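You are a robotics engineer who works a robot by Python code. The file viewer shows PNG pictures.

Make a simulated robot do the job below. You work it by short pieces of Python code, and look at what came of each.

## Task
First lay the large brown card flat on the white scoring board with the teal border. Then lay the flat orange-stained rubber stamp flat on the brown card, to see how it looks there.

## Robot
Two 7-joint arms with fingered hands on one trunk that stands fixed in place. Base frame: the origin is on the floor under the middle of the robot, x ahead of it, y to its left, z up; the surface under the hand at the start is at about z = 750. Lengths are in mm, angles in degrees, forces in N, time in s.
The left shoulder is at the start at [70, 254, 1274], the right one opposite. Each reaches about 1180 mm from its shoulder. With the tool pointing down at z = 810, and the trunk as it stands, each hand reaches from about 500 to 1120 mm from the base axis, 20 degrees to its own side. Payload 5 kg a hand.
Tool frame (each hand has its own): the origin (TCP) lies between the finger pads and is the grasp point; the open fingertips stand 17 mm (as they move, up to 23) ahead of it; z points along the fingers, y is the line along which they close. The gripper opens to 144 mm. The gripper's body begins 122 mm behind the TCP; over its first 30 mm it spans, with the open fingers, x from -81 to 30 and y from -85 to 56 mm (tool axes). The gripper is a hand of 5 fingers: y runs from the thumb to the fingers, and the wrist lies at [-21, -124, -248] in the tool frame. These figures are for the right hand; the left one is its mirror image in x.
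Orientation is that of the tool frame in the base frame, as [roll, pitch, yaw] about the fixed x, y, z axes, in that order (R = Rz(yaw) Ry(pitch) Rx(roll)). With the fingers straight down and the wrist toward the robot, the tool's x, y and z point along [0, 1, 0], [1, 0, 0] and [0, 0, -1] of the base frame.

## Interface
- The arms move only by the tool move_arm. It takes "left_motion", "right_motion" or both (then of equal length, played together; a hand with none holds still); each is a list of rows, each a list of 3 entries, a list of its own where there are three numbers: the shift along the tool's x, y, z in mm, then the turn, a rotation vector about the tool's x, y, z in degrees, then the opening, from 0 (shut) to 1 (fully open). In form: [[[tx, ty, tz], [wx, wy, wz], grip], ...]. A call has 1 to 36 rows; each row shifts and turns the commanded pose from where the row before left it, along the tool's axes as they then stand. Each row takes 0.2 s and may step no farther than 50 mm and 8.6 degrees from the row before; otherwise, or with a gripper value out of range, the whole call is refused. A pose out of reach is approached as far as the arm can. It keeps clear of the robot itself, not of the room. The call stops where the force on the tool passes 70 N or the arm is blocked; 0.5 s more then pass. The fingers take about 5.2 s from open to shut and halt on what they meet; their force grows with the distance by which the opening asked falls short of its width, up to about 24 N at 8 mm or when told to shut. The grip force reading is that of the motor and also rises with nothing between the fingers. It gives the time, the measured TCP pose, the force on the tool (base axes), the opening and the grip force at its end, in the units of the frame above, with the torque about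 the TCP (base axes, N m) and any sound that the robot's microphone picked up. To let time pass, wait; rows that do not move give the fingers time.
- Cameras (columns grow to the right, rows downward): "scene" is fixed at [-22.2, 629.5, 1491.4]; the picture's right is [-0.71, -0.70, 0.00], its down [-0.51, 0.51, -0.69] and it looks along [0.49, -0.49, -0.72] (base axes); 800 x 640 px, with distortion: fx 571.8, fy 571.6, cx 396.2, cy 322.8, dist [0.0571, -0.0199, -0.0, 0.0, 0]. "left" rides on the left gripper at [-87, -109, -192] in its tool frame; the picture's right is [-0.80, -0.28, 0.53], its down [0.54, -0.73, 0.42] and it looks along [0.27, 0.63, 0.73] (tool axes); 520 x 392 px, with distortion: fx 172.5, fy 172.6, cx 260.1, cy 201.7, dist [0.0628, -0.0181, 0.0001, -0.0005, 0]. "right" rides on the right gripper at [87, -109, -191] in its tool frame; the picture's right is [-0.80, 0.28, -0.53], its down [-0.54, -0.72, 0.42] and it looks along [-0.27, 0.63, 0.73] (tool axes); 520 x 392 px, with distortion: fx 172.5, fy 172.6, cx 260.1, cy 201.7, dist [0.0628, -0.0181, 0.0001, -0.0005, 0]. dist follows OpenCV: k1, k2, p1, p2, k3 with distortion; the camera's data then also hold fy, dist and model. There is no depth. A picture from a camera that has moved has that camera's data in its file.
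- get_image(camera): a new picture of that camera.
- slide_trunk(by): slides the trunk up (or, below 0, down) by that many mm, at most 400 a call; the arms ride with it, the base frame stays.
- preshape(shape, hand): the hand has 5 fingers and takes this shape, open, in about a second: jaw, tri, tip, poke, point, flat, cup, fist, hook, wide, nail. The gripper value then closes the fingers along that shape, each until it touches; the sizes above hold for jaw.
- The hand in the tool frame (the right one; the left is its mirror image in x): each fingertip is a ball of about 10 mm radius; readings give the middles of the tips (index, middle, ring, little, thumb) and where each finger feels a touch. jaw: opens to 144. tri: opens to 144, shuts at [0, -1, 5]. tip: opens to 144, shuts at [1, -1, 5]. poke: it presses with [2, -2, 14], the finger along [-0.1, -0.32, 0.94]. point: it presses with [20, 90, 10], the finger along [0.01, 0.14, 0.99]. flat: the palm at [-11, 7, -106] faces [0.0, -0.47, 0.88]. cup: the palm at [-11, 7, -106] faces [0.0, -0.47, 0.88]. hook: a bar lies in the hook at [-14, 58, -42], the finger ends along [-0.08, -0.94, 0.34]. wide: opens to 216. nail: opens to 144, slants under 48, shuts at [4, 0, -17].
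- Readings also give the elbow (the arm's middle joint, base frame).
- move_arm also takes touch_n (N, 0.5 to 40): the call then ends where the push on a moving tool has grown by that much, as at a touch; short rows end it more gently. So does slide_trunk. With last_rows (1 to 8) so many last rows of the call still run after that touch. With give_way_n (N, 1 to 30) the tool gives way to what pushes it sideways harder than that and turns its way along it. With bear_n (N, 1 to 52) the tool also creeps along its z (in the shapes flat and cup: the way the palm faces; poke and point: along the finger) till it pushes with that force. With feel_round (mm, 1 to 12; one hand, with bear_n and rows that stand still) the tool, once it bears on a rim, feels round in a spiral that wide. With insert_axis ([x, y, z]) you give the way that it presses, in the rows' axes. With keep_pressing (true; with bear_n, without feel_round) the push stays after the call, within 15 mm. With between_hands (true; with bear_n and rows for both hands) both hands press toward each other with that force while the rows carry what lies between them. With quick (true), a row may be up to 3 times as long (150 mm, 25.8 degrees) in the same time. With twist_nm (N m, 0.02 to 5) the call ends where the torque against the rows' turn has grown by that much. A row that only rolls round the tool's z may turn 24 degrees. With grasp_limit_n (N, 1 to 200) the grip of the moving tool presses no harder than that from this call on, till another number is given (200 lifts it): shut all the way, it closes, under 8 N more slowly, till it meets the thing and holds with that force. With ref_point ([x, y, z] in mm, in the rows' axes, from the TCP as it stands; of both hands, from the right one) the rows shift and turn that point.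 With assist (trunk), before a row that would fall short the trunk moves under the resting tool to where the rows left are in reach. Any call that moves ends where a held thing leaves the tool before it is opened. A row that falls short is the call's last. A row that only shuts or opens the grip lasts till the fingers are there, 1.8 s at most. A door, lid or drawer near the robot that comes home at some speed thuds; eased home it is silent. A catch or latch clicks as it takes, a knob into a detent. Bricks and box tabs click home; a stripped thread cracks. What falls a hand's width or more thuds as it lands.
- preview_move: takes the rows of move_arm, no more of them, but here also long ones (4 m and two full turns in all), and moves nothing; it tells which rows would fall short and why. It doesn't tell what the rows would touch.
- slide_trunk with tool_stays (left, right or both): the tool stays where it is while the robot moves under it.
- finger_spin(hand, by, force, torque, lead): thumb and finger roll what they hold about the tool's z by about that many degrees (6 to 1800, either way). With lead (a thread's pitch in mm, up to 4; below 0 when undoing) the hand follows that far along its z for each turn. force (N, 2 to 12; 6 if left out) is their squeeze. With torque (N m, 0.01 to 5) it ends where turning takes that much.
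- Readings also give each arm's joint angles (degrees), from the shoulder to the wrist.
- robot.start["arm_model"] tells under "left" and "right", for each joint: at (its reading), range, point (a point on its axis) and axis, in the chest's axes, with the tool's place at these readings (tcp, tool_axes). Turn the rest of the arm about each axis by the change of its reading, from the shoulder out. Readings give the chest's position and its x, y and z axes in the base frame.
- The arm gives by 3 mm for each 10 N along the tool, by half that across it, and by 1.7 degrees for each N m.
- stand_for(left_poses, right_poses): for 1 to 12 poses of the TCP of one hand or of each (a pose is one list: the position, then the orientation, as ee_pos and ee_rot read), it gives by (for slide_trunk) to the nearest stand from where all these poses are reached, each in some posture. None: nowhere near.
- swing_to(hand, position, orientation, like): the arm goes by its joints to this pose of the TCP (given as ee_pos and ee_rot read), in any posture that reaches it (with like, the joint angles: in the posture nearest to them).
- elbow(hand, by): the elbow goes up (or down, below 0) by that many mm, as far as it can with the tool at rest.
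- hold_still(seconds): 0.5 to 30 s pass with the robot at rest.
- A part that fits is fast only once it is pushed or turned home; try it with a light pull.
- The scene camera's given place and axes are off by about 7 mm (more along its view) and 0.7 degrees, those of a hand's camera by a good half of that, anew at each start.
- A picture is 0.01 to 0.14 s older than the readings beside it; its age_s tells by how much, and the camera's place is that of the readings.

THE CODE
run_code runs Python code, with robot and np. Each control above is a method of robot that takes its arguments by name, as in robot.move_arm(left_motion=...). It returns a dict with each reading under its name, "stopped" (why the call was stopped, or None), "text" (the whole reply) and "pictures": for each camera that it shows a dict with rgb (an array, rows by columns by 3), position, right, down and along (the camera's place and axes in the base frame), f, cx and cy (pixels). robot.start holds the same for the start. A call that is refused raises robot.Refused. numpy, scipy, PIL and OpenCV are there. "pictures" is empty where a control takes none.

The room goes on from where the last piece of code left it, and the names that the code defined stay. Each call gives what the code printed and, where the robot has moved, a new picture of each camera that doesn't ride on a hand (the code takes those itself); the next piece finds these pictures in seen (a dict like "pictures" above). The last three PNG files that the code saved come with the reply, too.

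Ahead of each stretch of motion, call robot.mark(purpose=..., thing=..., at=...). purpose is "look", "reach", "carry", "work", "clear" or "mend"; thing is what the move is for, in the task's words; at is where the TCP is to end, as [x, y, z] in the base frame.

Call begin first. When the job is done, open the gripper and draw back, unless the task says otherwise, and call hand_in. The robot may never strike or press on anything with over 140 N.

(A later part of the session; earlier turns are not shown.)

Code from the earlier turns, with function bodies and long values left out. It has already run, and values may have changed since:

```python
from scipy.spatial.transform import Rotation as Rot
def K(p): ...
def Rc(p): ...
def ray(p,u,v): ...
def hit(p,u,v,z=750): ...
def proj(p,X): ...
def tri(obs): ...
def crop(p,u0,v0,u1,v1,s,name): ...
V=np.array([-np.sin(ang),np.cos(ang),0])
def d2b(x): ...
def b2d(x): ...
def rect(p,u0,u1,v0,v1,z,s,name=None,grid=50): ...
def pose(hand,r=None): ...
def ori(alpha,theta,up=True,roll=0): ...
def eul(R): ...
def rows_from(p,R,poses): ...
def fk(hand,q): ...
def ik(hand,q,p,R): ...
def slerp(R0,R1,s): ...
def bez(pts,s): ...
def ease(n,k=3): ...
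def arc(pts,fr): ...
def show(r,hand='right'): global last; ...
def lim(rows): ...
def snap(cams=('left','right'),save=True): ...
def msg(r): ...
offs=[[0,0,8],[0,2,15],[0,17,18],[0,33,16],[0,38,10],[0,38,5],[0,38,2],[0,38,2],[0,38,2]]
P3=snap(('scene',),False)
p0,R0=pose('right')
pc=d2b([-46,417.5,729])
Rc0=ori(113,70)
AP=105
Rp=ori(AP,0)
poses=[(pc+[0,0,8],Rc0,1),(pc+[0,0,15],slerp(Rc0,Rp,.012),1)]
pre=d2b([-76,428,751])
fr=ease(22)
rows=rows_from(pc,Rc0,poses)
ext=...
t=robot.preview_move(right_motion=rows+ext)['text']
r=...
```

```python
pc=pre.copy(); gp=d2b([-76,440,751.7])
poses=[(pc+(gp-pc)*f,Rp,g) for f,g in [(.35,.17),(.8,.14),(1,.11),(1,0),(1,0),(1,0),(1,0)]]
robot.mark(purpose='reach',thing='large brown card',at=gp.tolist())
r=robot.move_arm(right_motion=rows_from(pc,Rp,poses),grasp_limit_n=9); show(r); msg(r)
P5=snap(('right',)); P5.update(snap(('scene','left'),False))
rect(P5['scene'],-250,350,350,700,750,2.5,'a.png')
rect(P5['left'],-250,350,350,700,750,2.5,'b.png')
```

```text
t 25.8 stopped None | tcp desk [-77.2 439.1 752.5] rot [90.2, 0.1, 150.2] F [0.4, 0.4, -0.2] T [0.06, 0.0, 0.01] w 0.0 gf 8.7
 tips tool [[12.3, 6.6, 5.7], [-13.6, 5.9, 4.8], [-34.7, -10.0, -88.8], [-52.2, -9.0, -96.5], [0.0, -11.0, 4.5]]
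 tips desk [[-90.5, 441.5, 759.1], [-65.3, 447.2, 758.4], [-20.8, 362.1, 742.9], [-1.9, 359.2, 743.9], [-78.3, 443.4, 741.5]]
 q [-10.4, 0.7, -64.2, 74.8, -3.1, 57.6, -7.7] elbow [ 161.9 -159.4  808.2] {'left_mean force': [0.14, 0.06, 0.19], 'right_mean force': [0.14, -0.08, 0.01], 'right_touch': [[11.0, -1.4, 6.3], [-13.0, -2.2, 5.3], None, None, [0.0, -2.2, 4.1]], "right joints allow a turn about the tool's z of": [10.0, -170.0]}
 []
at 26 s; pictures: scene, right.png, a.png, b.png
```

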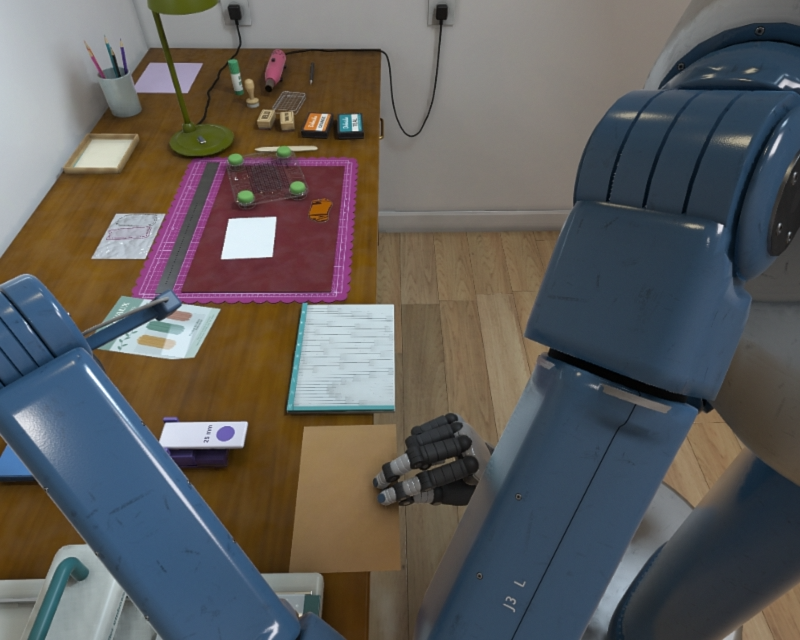

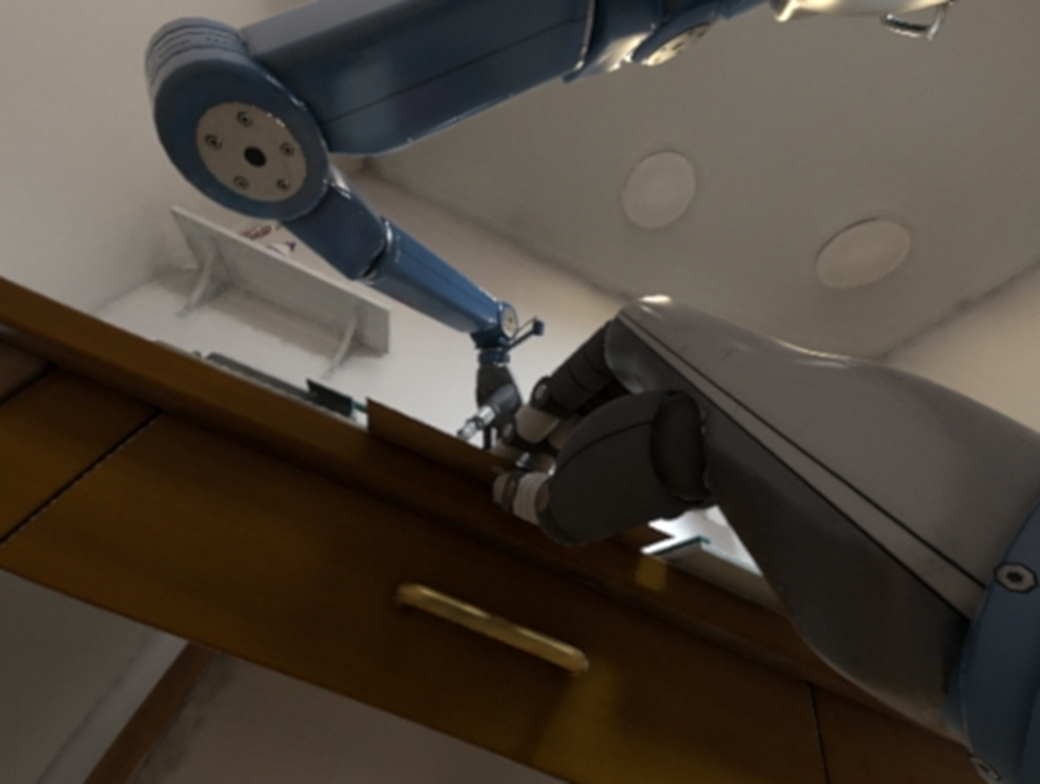

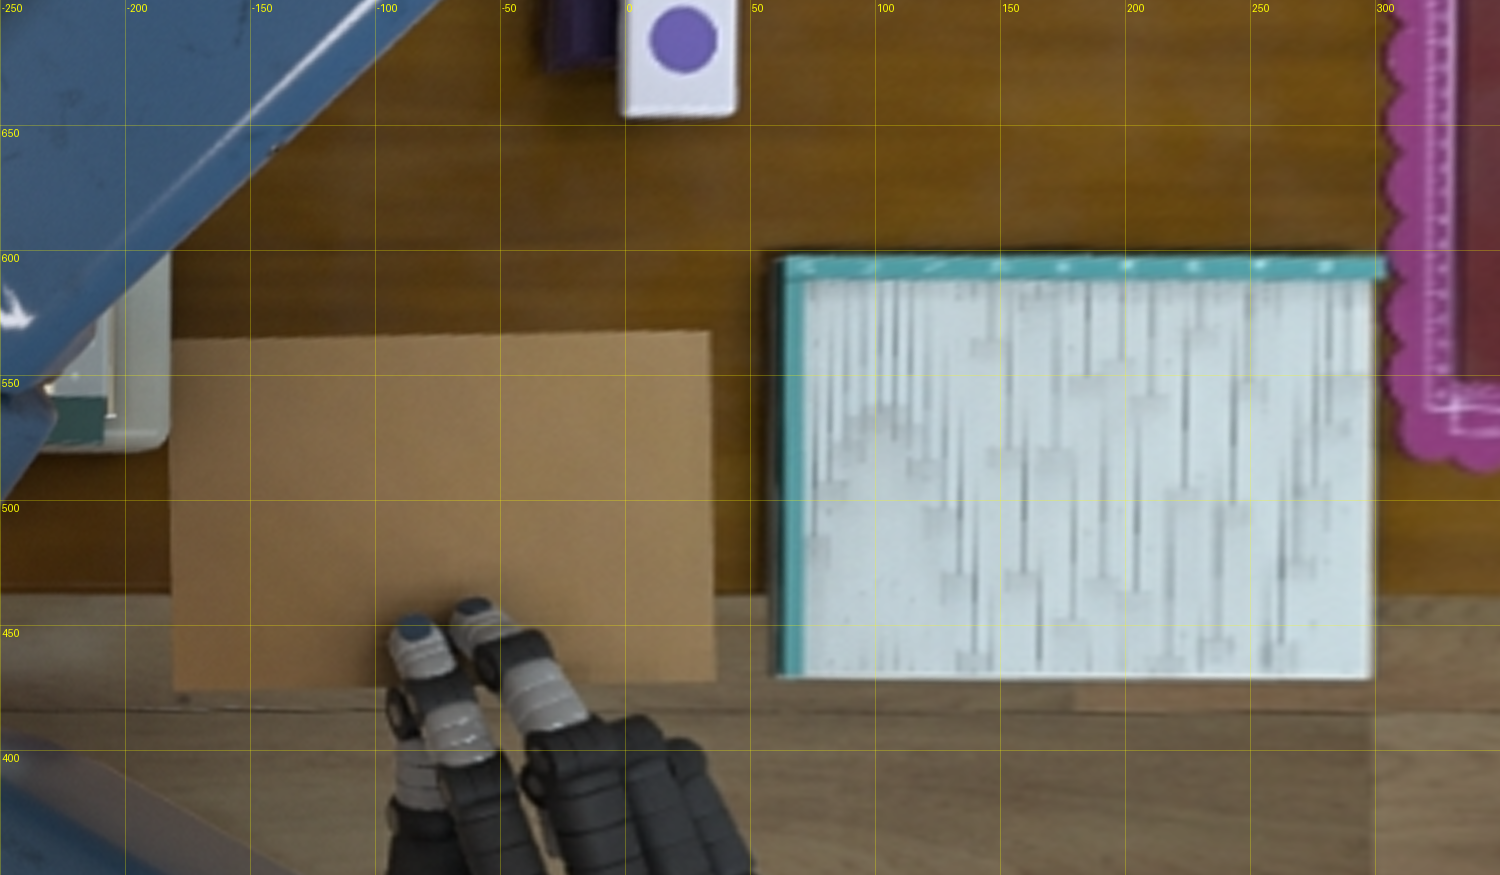

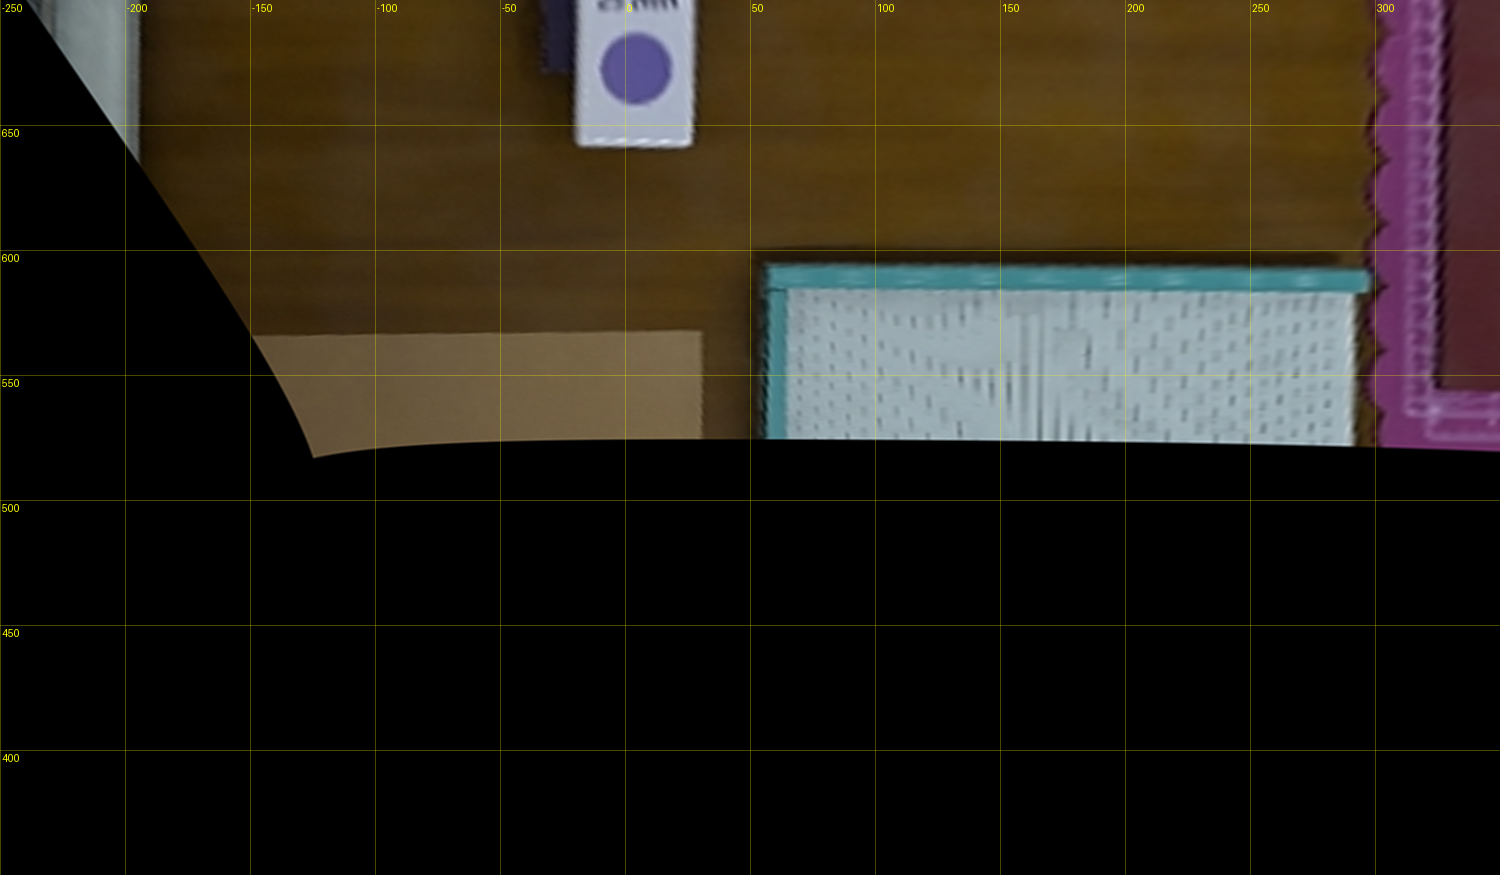

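```python
pc=gp.copy(); up=d2b([-66,432,797])
poses=[(p,Rp,0) for p in arc([pc,pc+[0,0,35],up],ease(7))]
robot.mark(purpose='carry',thing='large brown card',at=d2b([178,408,760]).tolist())
r=robot.move_arm(right_motion=rows_from(pc,Rp,poses)); show(r); msg(r)
P6=snap(('right',)); P6.update(snap(('scene','left'),False))
rect(P6['scene'],-250,350,350,700,795.5,2.5,'a.png')
rect(P6['left'],-250,350,350,700,795.5,2.5,'b.png')
```

```text
t 27.6 stopped None | tcp desk [-67.9 431.1 797.7] rot [90.0, 0.2, 150.4] F [0.3, -0.2, 0.1] T [0.01, 0.0, -0.02] w 0.0 gf 8.6
 tips tool [[12.3, 6.6, 5.7], [-11.7, 5.8, 4.9], [-36.3, -6.4, -92.8], [-53.3, -8.5, -100.7], [0.0, -11.0, 4.5]]
 tips desk [[-81.2, 433.4, 804.3], [-57.9, 438.9, 803.5], [-8.7, 350.9, 791.4], [9.8, 347.7, 789.4], [-69.0, 435.5, 786.7]]
 q [-11.7, 3.7, -64.2, 84.3, -3.4, 51.4, -7.4] elbow [ 170.4 -187.7  814.2] {'right_touch': [[12.5, -1.6, 5.3], [-11.8, -1.6, 5.3], None, None, [0.2, -1.7, 4.9]], "right joints allow a turn about the tool's z of": [10.0, -170.0]}
 []
at 28 s; pictures: scene, right.png, a.png, b.png
```

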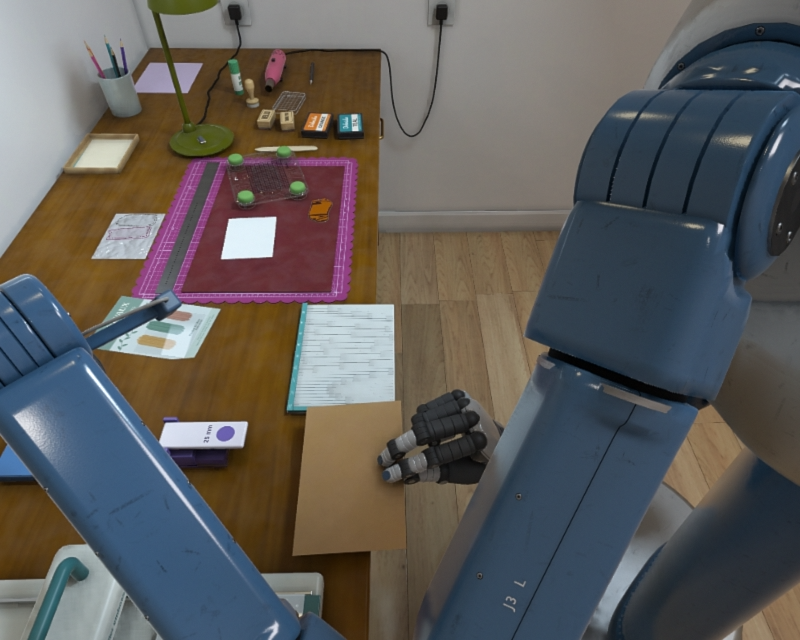

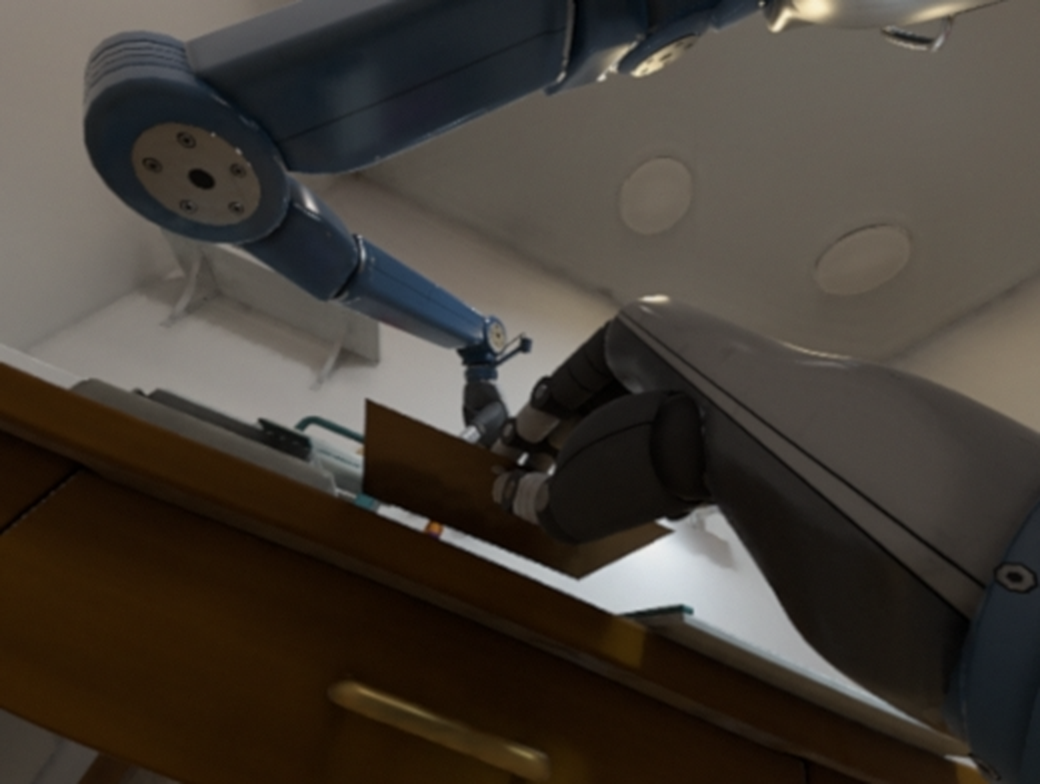

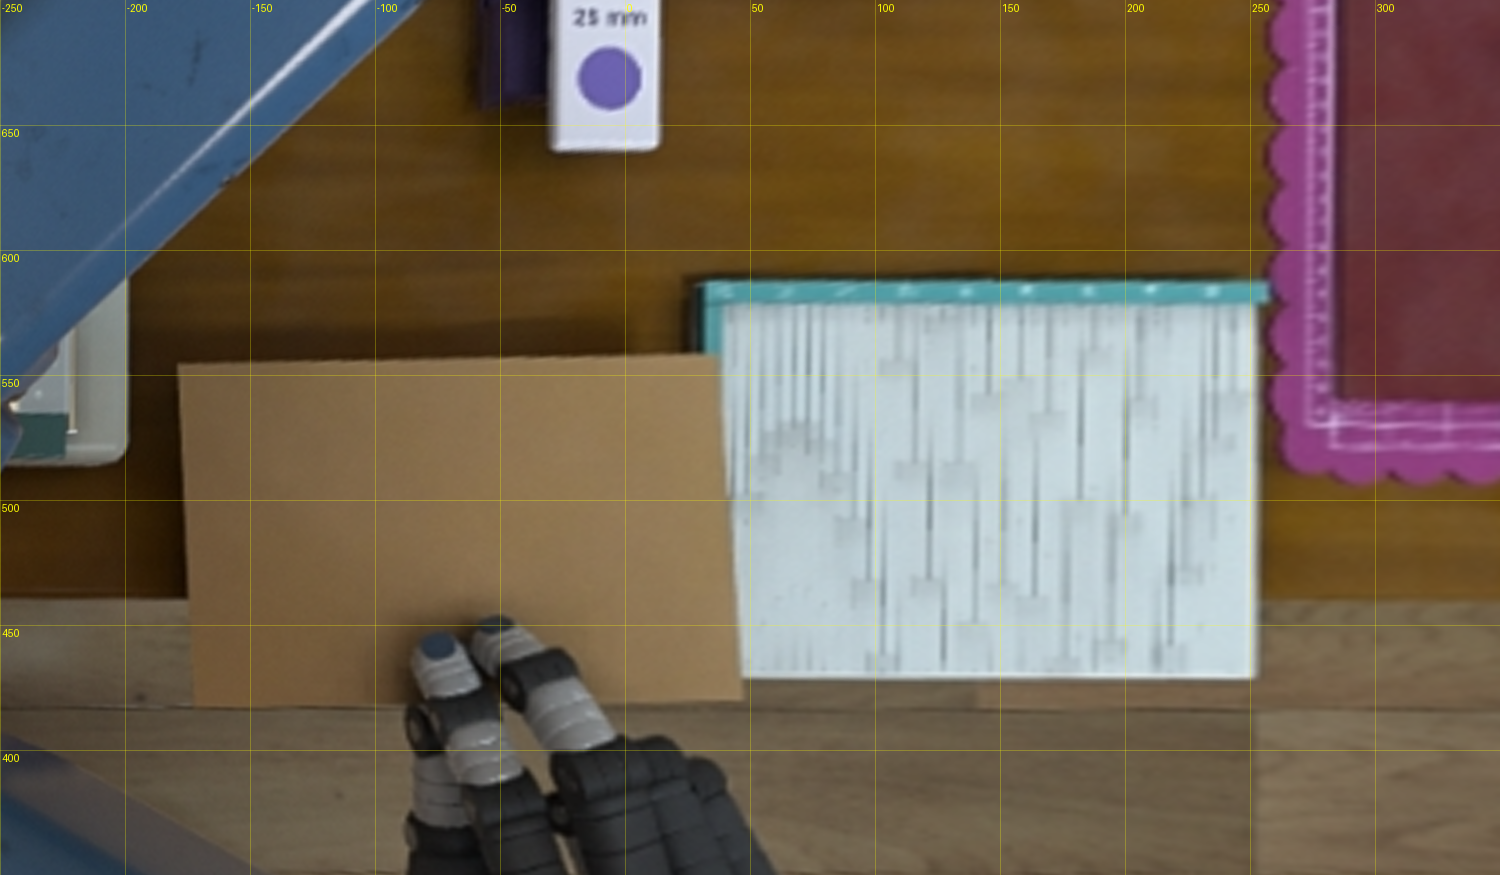

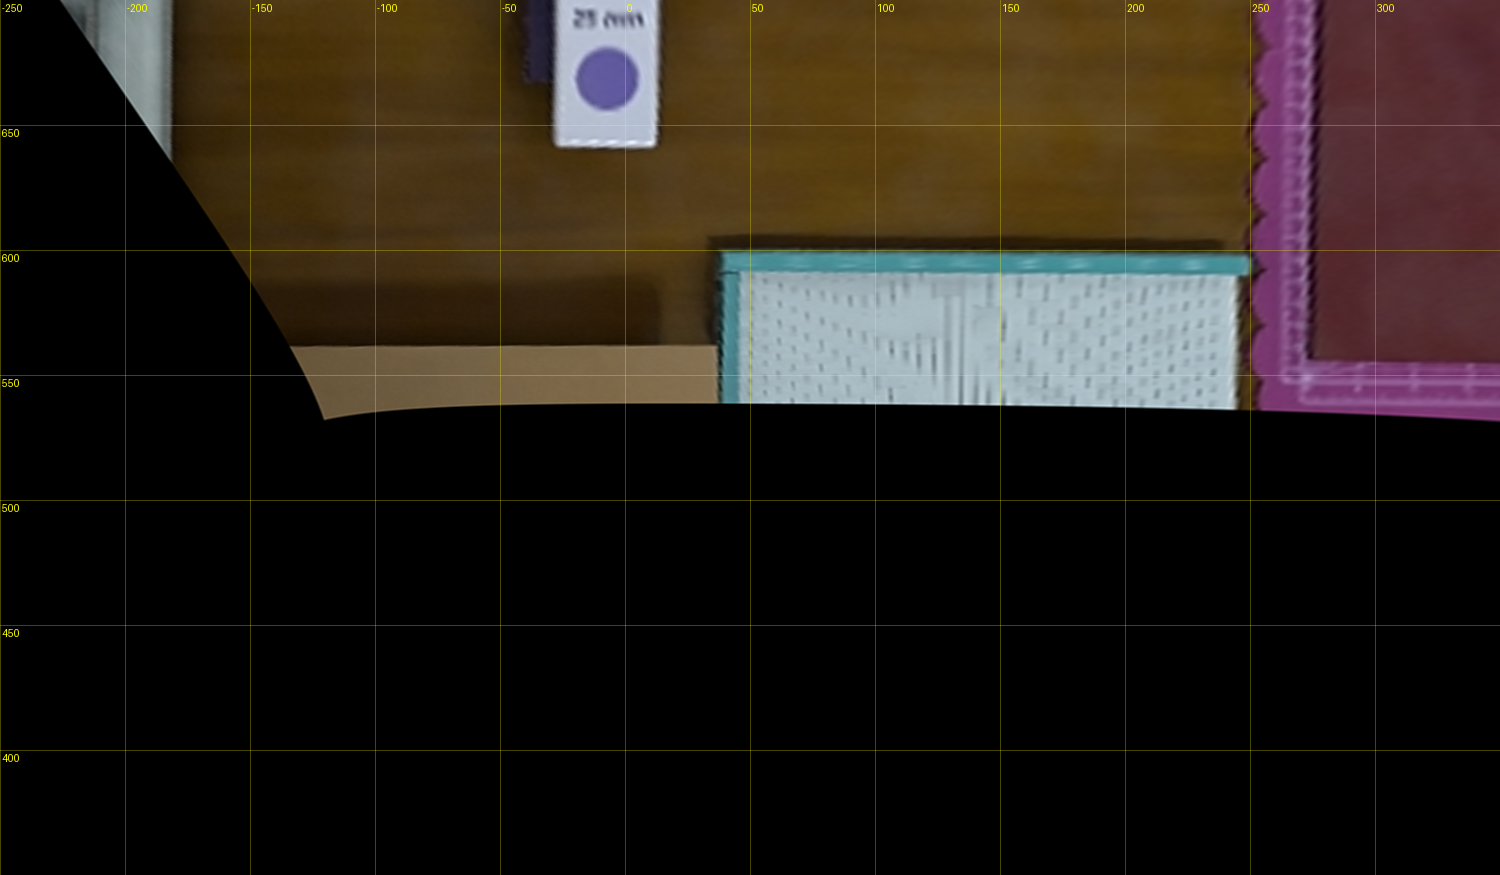

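```python
pc=up.copy(); hv=d2b([176,409,771]); Rq=ori(AP-.9,0)
fr=ease(14)
poses=[(p,slerp(Rp,Rq,f),0) for p,f in zip(arc([pc,d2b([60,415,805]),hv+[0,0,35],hv],fr),fr)]
robot.mark(purpose='carry',thing='large brown card',at=d2b([176,409,760]).tolist())
r=robot.move_arm(right_motion=rows_from(pc,Rp,poses)); show(r); msg(r)
P7=snap(('right',)); P7.update(snap(('scene','left'),False))
rect(P7['scene'],0,350,360,620,769,4,'a.png',grid=25)
rect(P7['left'],0,350,360,620,764,4,'b.png',grid=25)
```

```text
t 30.9 stopped None | tcp desk [175.1 407.  773.4] rot [89.9, 0.3, 149.3] F [-0.6, -0.2, 0.2] T [0.01, -0.06, -0.03] w 0.0 gf 9.0
 tips tool [[12.3, 6.6, 5.7], [-11.7, 5.8, 4.9], [-36.3, -6.4, -92.8], [-53.3, -8.5, -100.7], [0.0, -11.0, 4.5]]
 tips desk [[161.8, 409.6, 779.9], [185.2, 414.6, 779.3], [232.7, 325.7, 767.0], [251.1, 322.2, 765.0], [174.1, 411.4, 762.4]]
 q [-3.2, 18.9, -55.1, 88.4, 3.3, 56.3, 5.7] elbow [ 314.9 -224.4  820.9] {'right_touch': [[11.5, -1.9, 6.0], [-12.4, -2.3, 6.2], None, None, [-0.3, -2.8, 5.1]], "right joints allow a turn about the tool's z of": [80.0, -110.0]}
 []
at 31 s; pictures: scene, right.png, a.png, b.png
```

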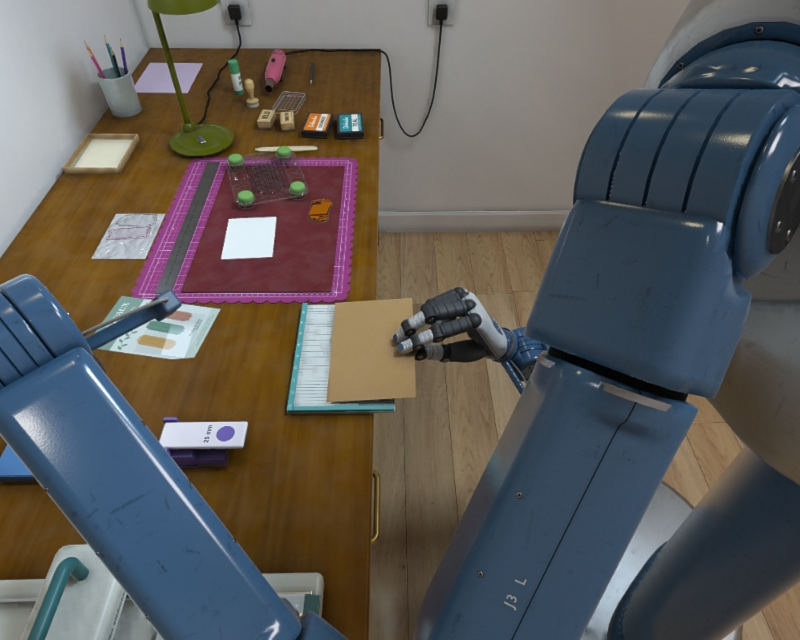

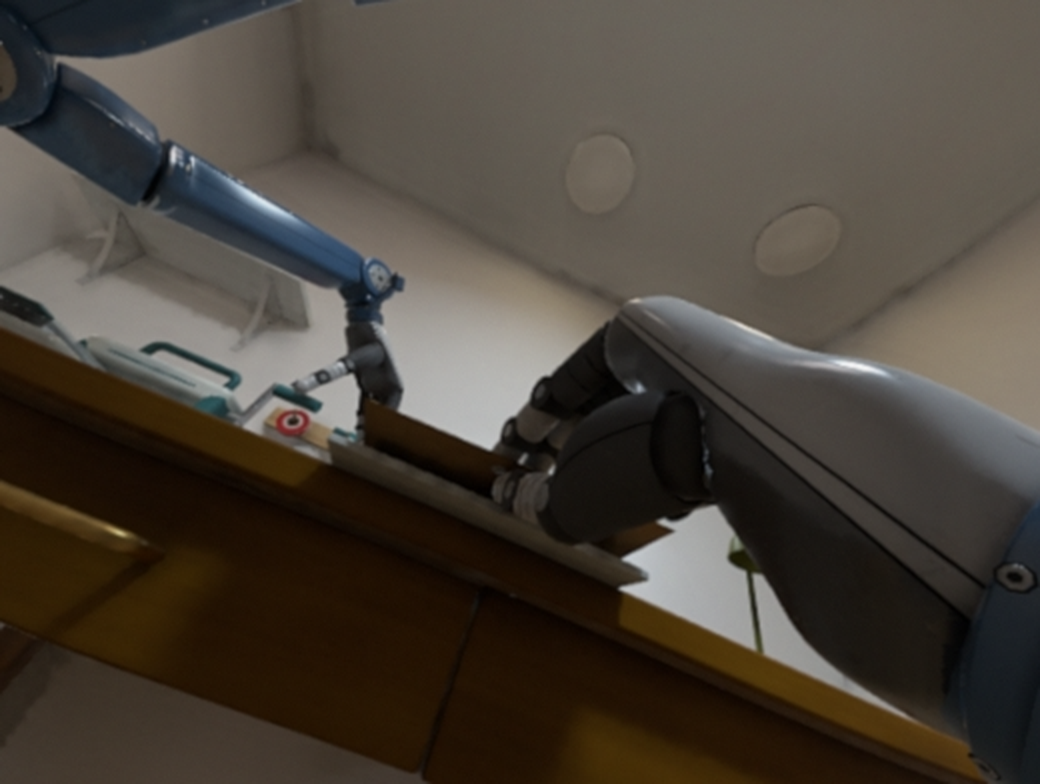

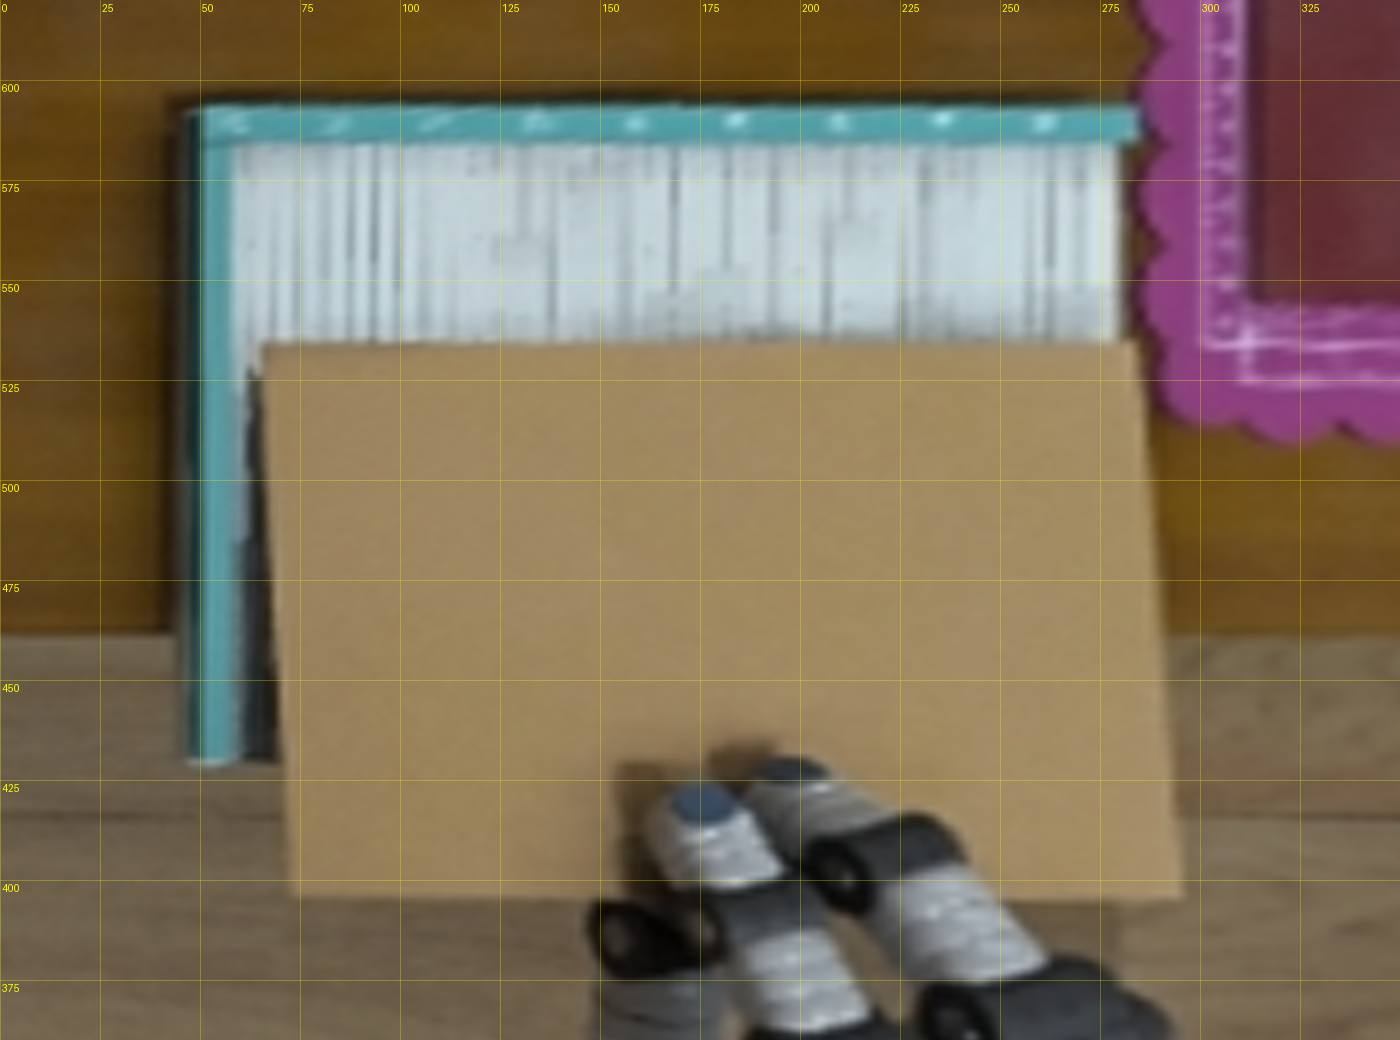

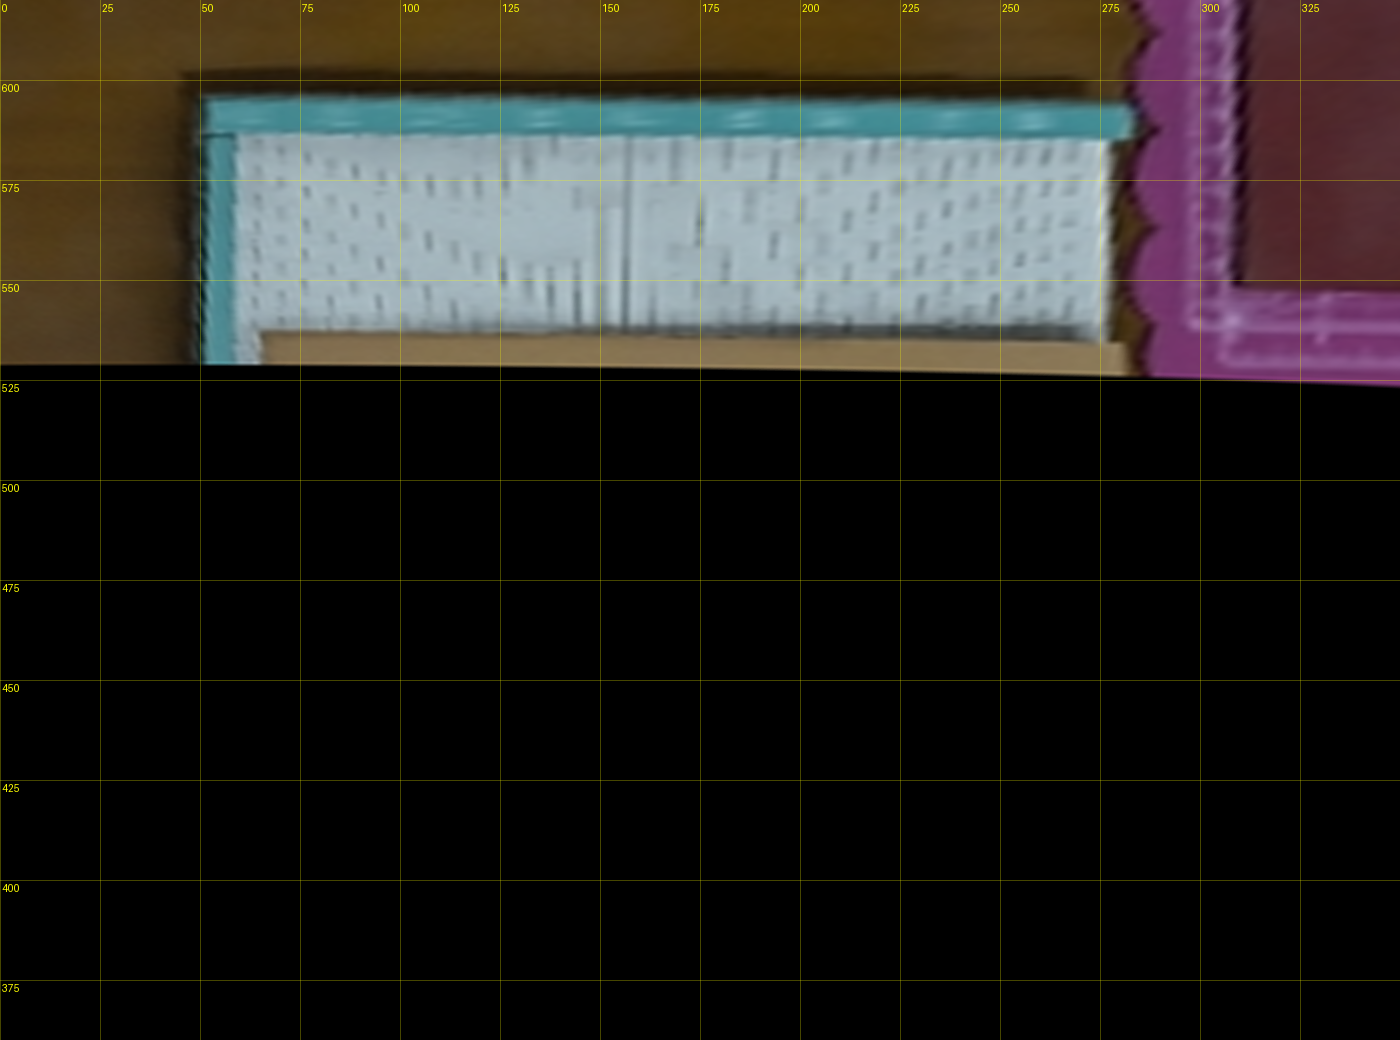

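```python
pc=hv.copy(); pl=hv+d2b([0,1.5,-12.5])
poses=[(pc+(pl-pc)*f,Rq,0) for f in [.35,.7,.92,1]]+[(pl,Rq,0),(pl,Rq,.16)]
robot.mark(purpose='carry',thing='large brown card',at=pl.tolist())
r=robot.move_arm(right_motion=rows_from(pc,Rq,poses)); show(r); msg(r)
P8=snap(('right',)); P8.update(snap(('scene','left'),False))
rect(P8['scene'],0,350,360,620,758,4,'a.png',grid=25)
rect(P8['left'],0,350,500,620,758,4,'b.png',grid=25)
```

```text
t 33.5 stopped None | tcp desk [175.  407.5 759.5] rot [90.0, 0.2, 149.2] F [0.3, 0.0, -0.7] T [-0.02, 0.0, -0.02] w 23.3 gf 0.1
 tips tool [[12.9, 22.5, 5.1], [-11.8, 20.8, 4.8], [-34.7, -9.5, -80.1], [-52.0, -10.9, -87.8], [-0.3, -23.0, 3.6]]
 tips desk [[161.2, 409.3, 782.0], [185.3, 415.0, 780.3], [227.9, 338.0, 750.1], [246.6, 334.7, 748.8], [174.5, 411.1, 736.5]]
 q [-2.9, 18.2, -55.3, 86.0, 3.1, 57.9, 5.7] elbow [ 308.5 -218.4  823.6] {'left_mean force': [0.03, 0.0, 0.16], 'right_mean force': [0.02, -0.04, 0.02], "right joints allow a turn about the tool's z of": [80.0, -120.0]}
 []
at 33 s; pictures: scene, right.png, a.png, b.png
```

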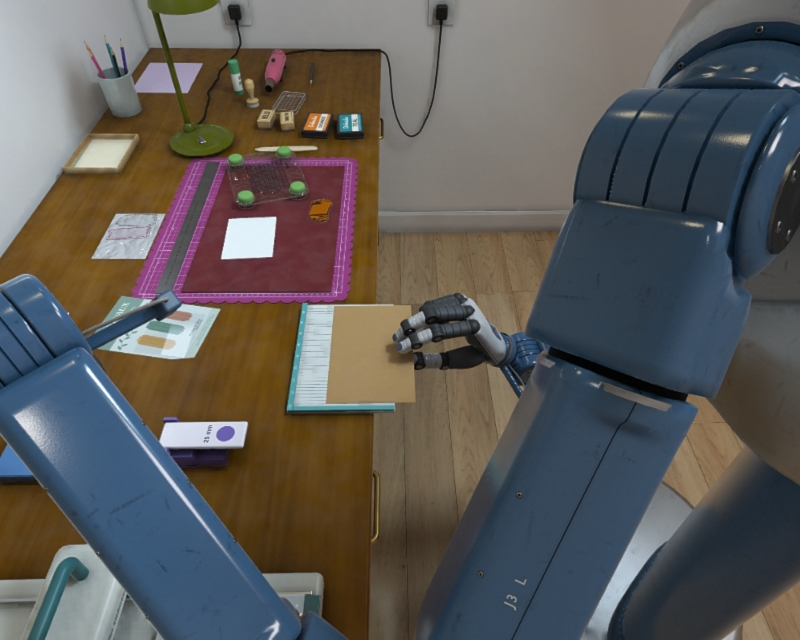

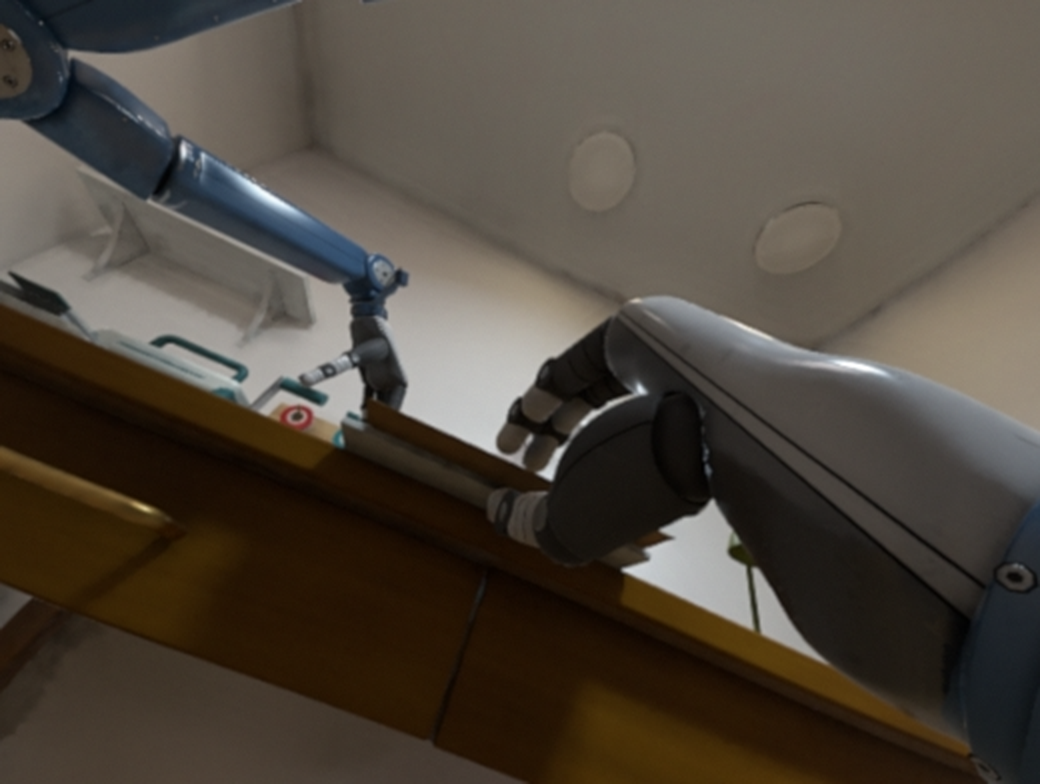

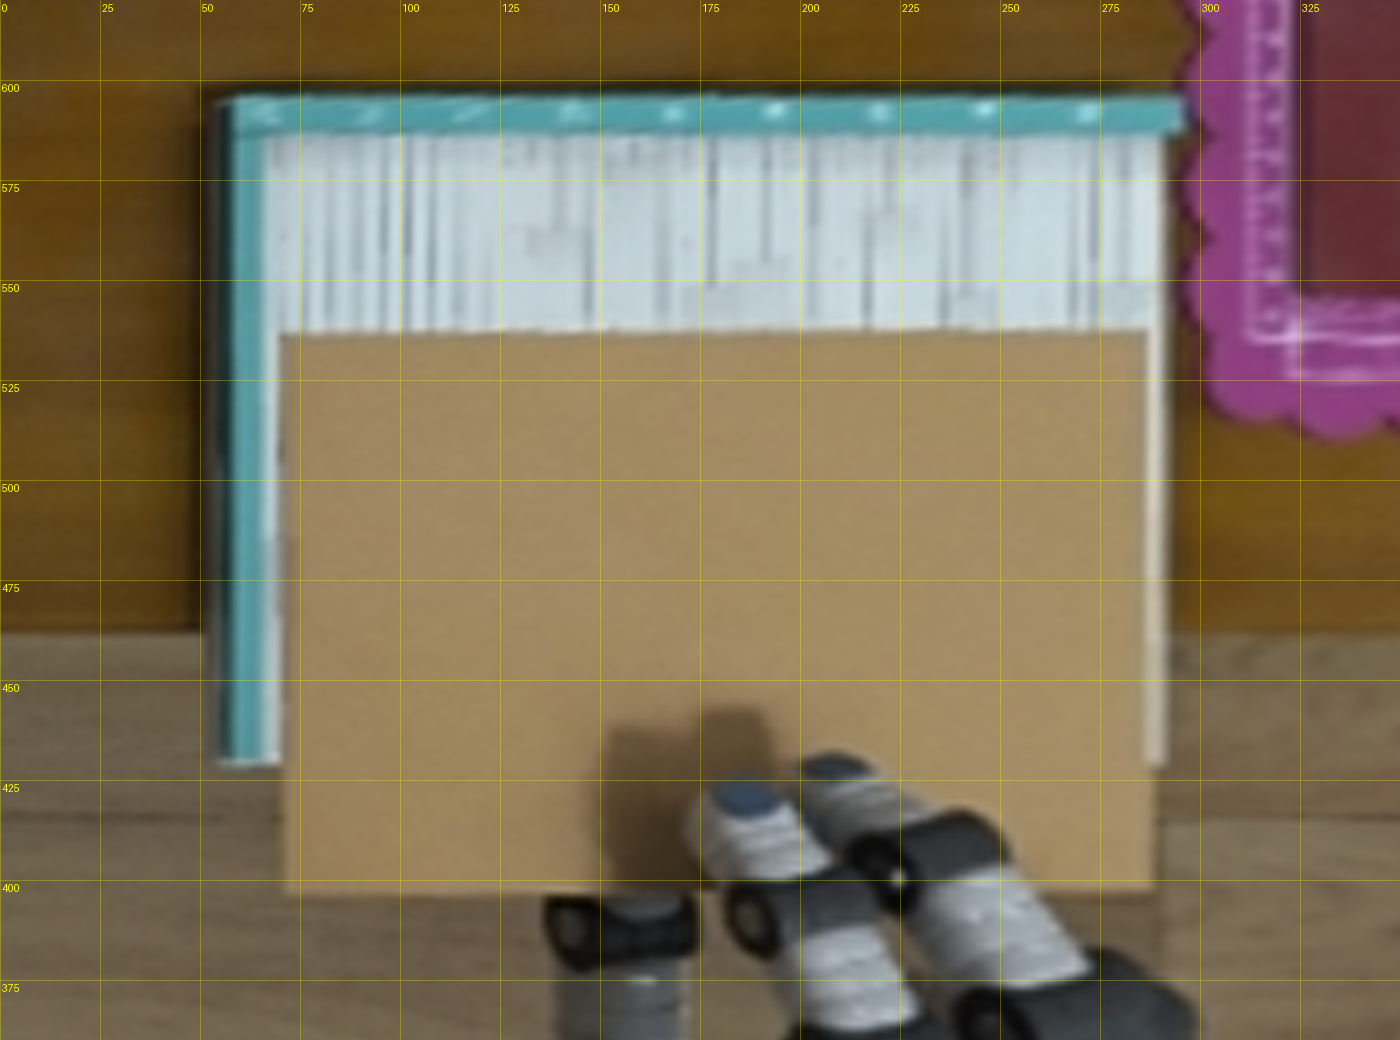

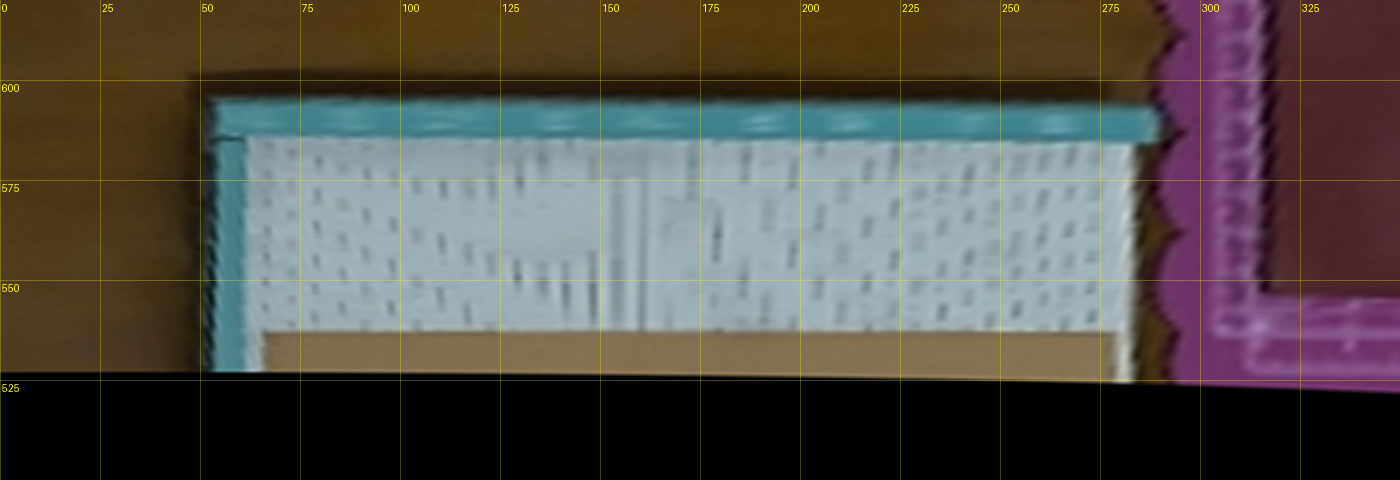

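```python
pc=d2b([175.3,408.5,759.3])
a=np.radians(104); h=d2b([np.cos(a),np.sin(a),0])
Rs=Rot.from_rotvec(-h*np.radians(4)).as_matrix()@ori(104,62)
idx=np.array([11.7,80.7,5.4])
e=d2b([176,488,776])-Rs@idx
fr=ease(22); poses=[]
for i,f in enumerate(fr):
    poses.append((bez([pc,pc+d2b([8,-8,4]),e+[0,0,10],e],f),slerp(Rq,Rs,f),min(1,.16+.84*(i+1)/21)))
for dz in [4,7,9,10.5,12,12,12]: poses.append((e-[0,0,dz],Rs,1))
for p,R,g in poses[::3]:
    y=g*72+10; print(b2d(p),'idx',b2d(p+R@[12,y,5]),'th',b2d(p+R@[0,-y,3]),'dip',b2d(p+R@[-35,-16,-58]),'pip',b2d(p+R@[-35,19,-47]))
rows=rows_from(pc,Rq,poses); print(lim(rows))
t=robot.preview_move(right_motion=rows)['text']; print(t)
if 'every row is in reach' in t:
    robot.mark(purpose='reach',thing='large brown card',at=poses[-1][0].tolist())
    r=robot.move_arm(right_motion=rows); show(r); msg(r)
    cmd=poses[-1]
    P9=snap(('right',)); P9.update(snap(('scene','left'),False))
    rect(P9['scene'],0,350,360,620,758,4,'a.png',grid=25)
```

```text
[175.6 408.2 759.4] idx [162.6 410.5 783.8] th [175.  410.8 735. ] dip [223.7 360.3 744.2] pip [220.9 371.4 779.1]
[179.5 406.6 760.2] idx [165.2 413.3 792. ] th [180.2 404.8 727.1] dip [227.8 357.  753.4] pip [223.7 372.6 786.4]
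[185.5 407.3 759.7] idx [168.9 421.6 797.4] th [188.7 397.6 719.1] dip [233.6 357.1 763.3] pip [228.  377.8 793.1]
[192.2 410.  757.7] idx [172.7 434.  799.5] th [198.4 390.1 711.8] dip [239.5 360.9 771.7] pip [232.7 386.1 797.5]
[198.5 413.6 754.6] idx [175.8 449.  797.9] th [208.3 381.6 706. ] dip [244.6 367.3 778.6] pip [236.8 396.2 799.7]
[203.7 417.1 750.8] idx [177.5 465.  792.6] th [217.4 371.6 702.5] dip [248.2 375.  784.1] pip [239.5 407.  799.9]
[206.9 419.4 746.4] idx [177.  480.4 783.4] th [224.5 359.9 702. ] dip [249.2 383.1 788.1] pip [240.1 417.2 798.2]
[207.4 419.8 743.8] idx [175.4 488.8 776.9] th [227.4 351.6 702.7] dip [248.3 387.4 789.8] pip [239.2 422.2 796.5]
[207.4 419.8 734.8] idx [175.4 488.8 767.9] th [227.4 351.6 693.7] dip [248.3 387.4 780.8] pip [239.2 422.2 787.5]
[207.4 419.8 731.8] idx [175.4 488.8 764.9] th [227.4 351.6 690.7] dip [248.3 387.4 777.8] pip [239.2 422.2 784.5]
(np.float64(3.9999999999999996), np.float64(3.2020430638457236))
every row is in reach
right fingertips at the last pose, as now bent (base frame): [[442.0, 179.0, 736.0], [463.0, 165.0, 738.0], [444.0, 97.0, 800.0], [456.0, 85.0, 808.0], [434.0, 136.0, 717.0]]
t 39.7 stopped None | tcp desk [205.8 419.1 732.9] rot [151.8, 4.2, 149.0] F [0.0, -0.1, 1.8] T [0.06, -0.04, -0.02] w 136.8 gf 0.1
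 tips tool [[12.4, 81.1, 5.1], [-12.0, 82.7, 6.8], [-35.5, -10.0, -78.5], [-50.6, -11.2, -87.9], [1.2, -81.7, 3.0]]
 tips desk [[173.9, 487.3, 765.7], [197.1, 495.3, 766.8], [246.4, 381.7, 799.8], [261.8, 379.8, 808.6], [224.2, 350.9, 691.7]]
 q [6.4, 26.1, -59.1, 121.2, 7.4, -36.3, 8.0] elbow [ 398.9 -212.8  845.6] {'left_mean force': [0.06, 0.24, -0.18], 'right_mean force': [0.32, -0.06, 0.93], 'right_touch': [[13.1, 76.7, 11.9], None, None, None, None], "right joints allow a turn about the tool's z of": [40.0, -210.0]}
 []
at 40 s; pictures: scene, right.png, a.png
```

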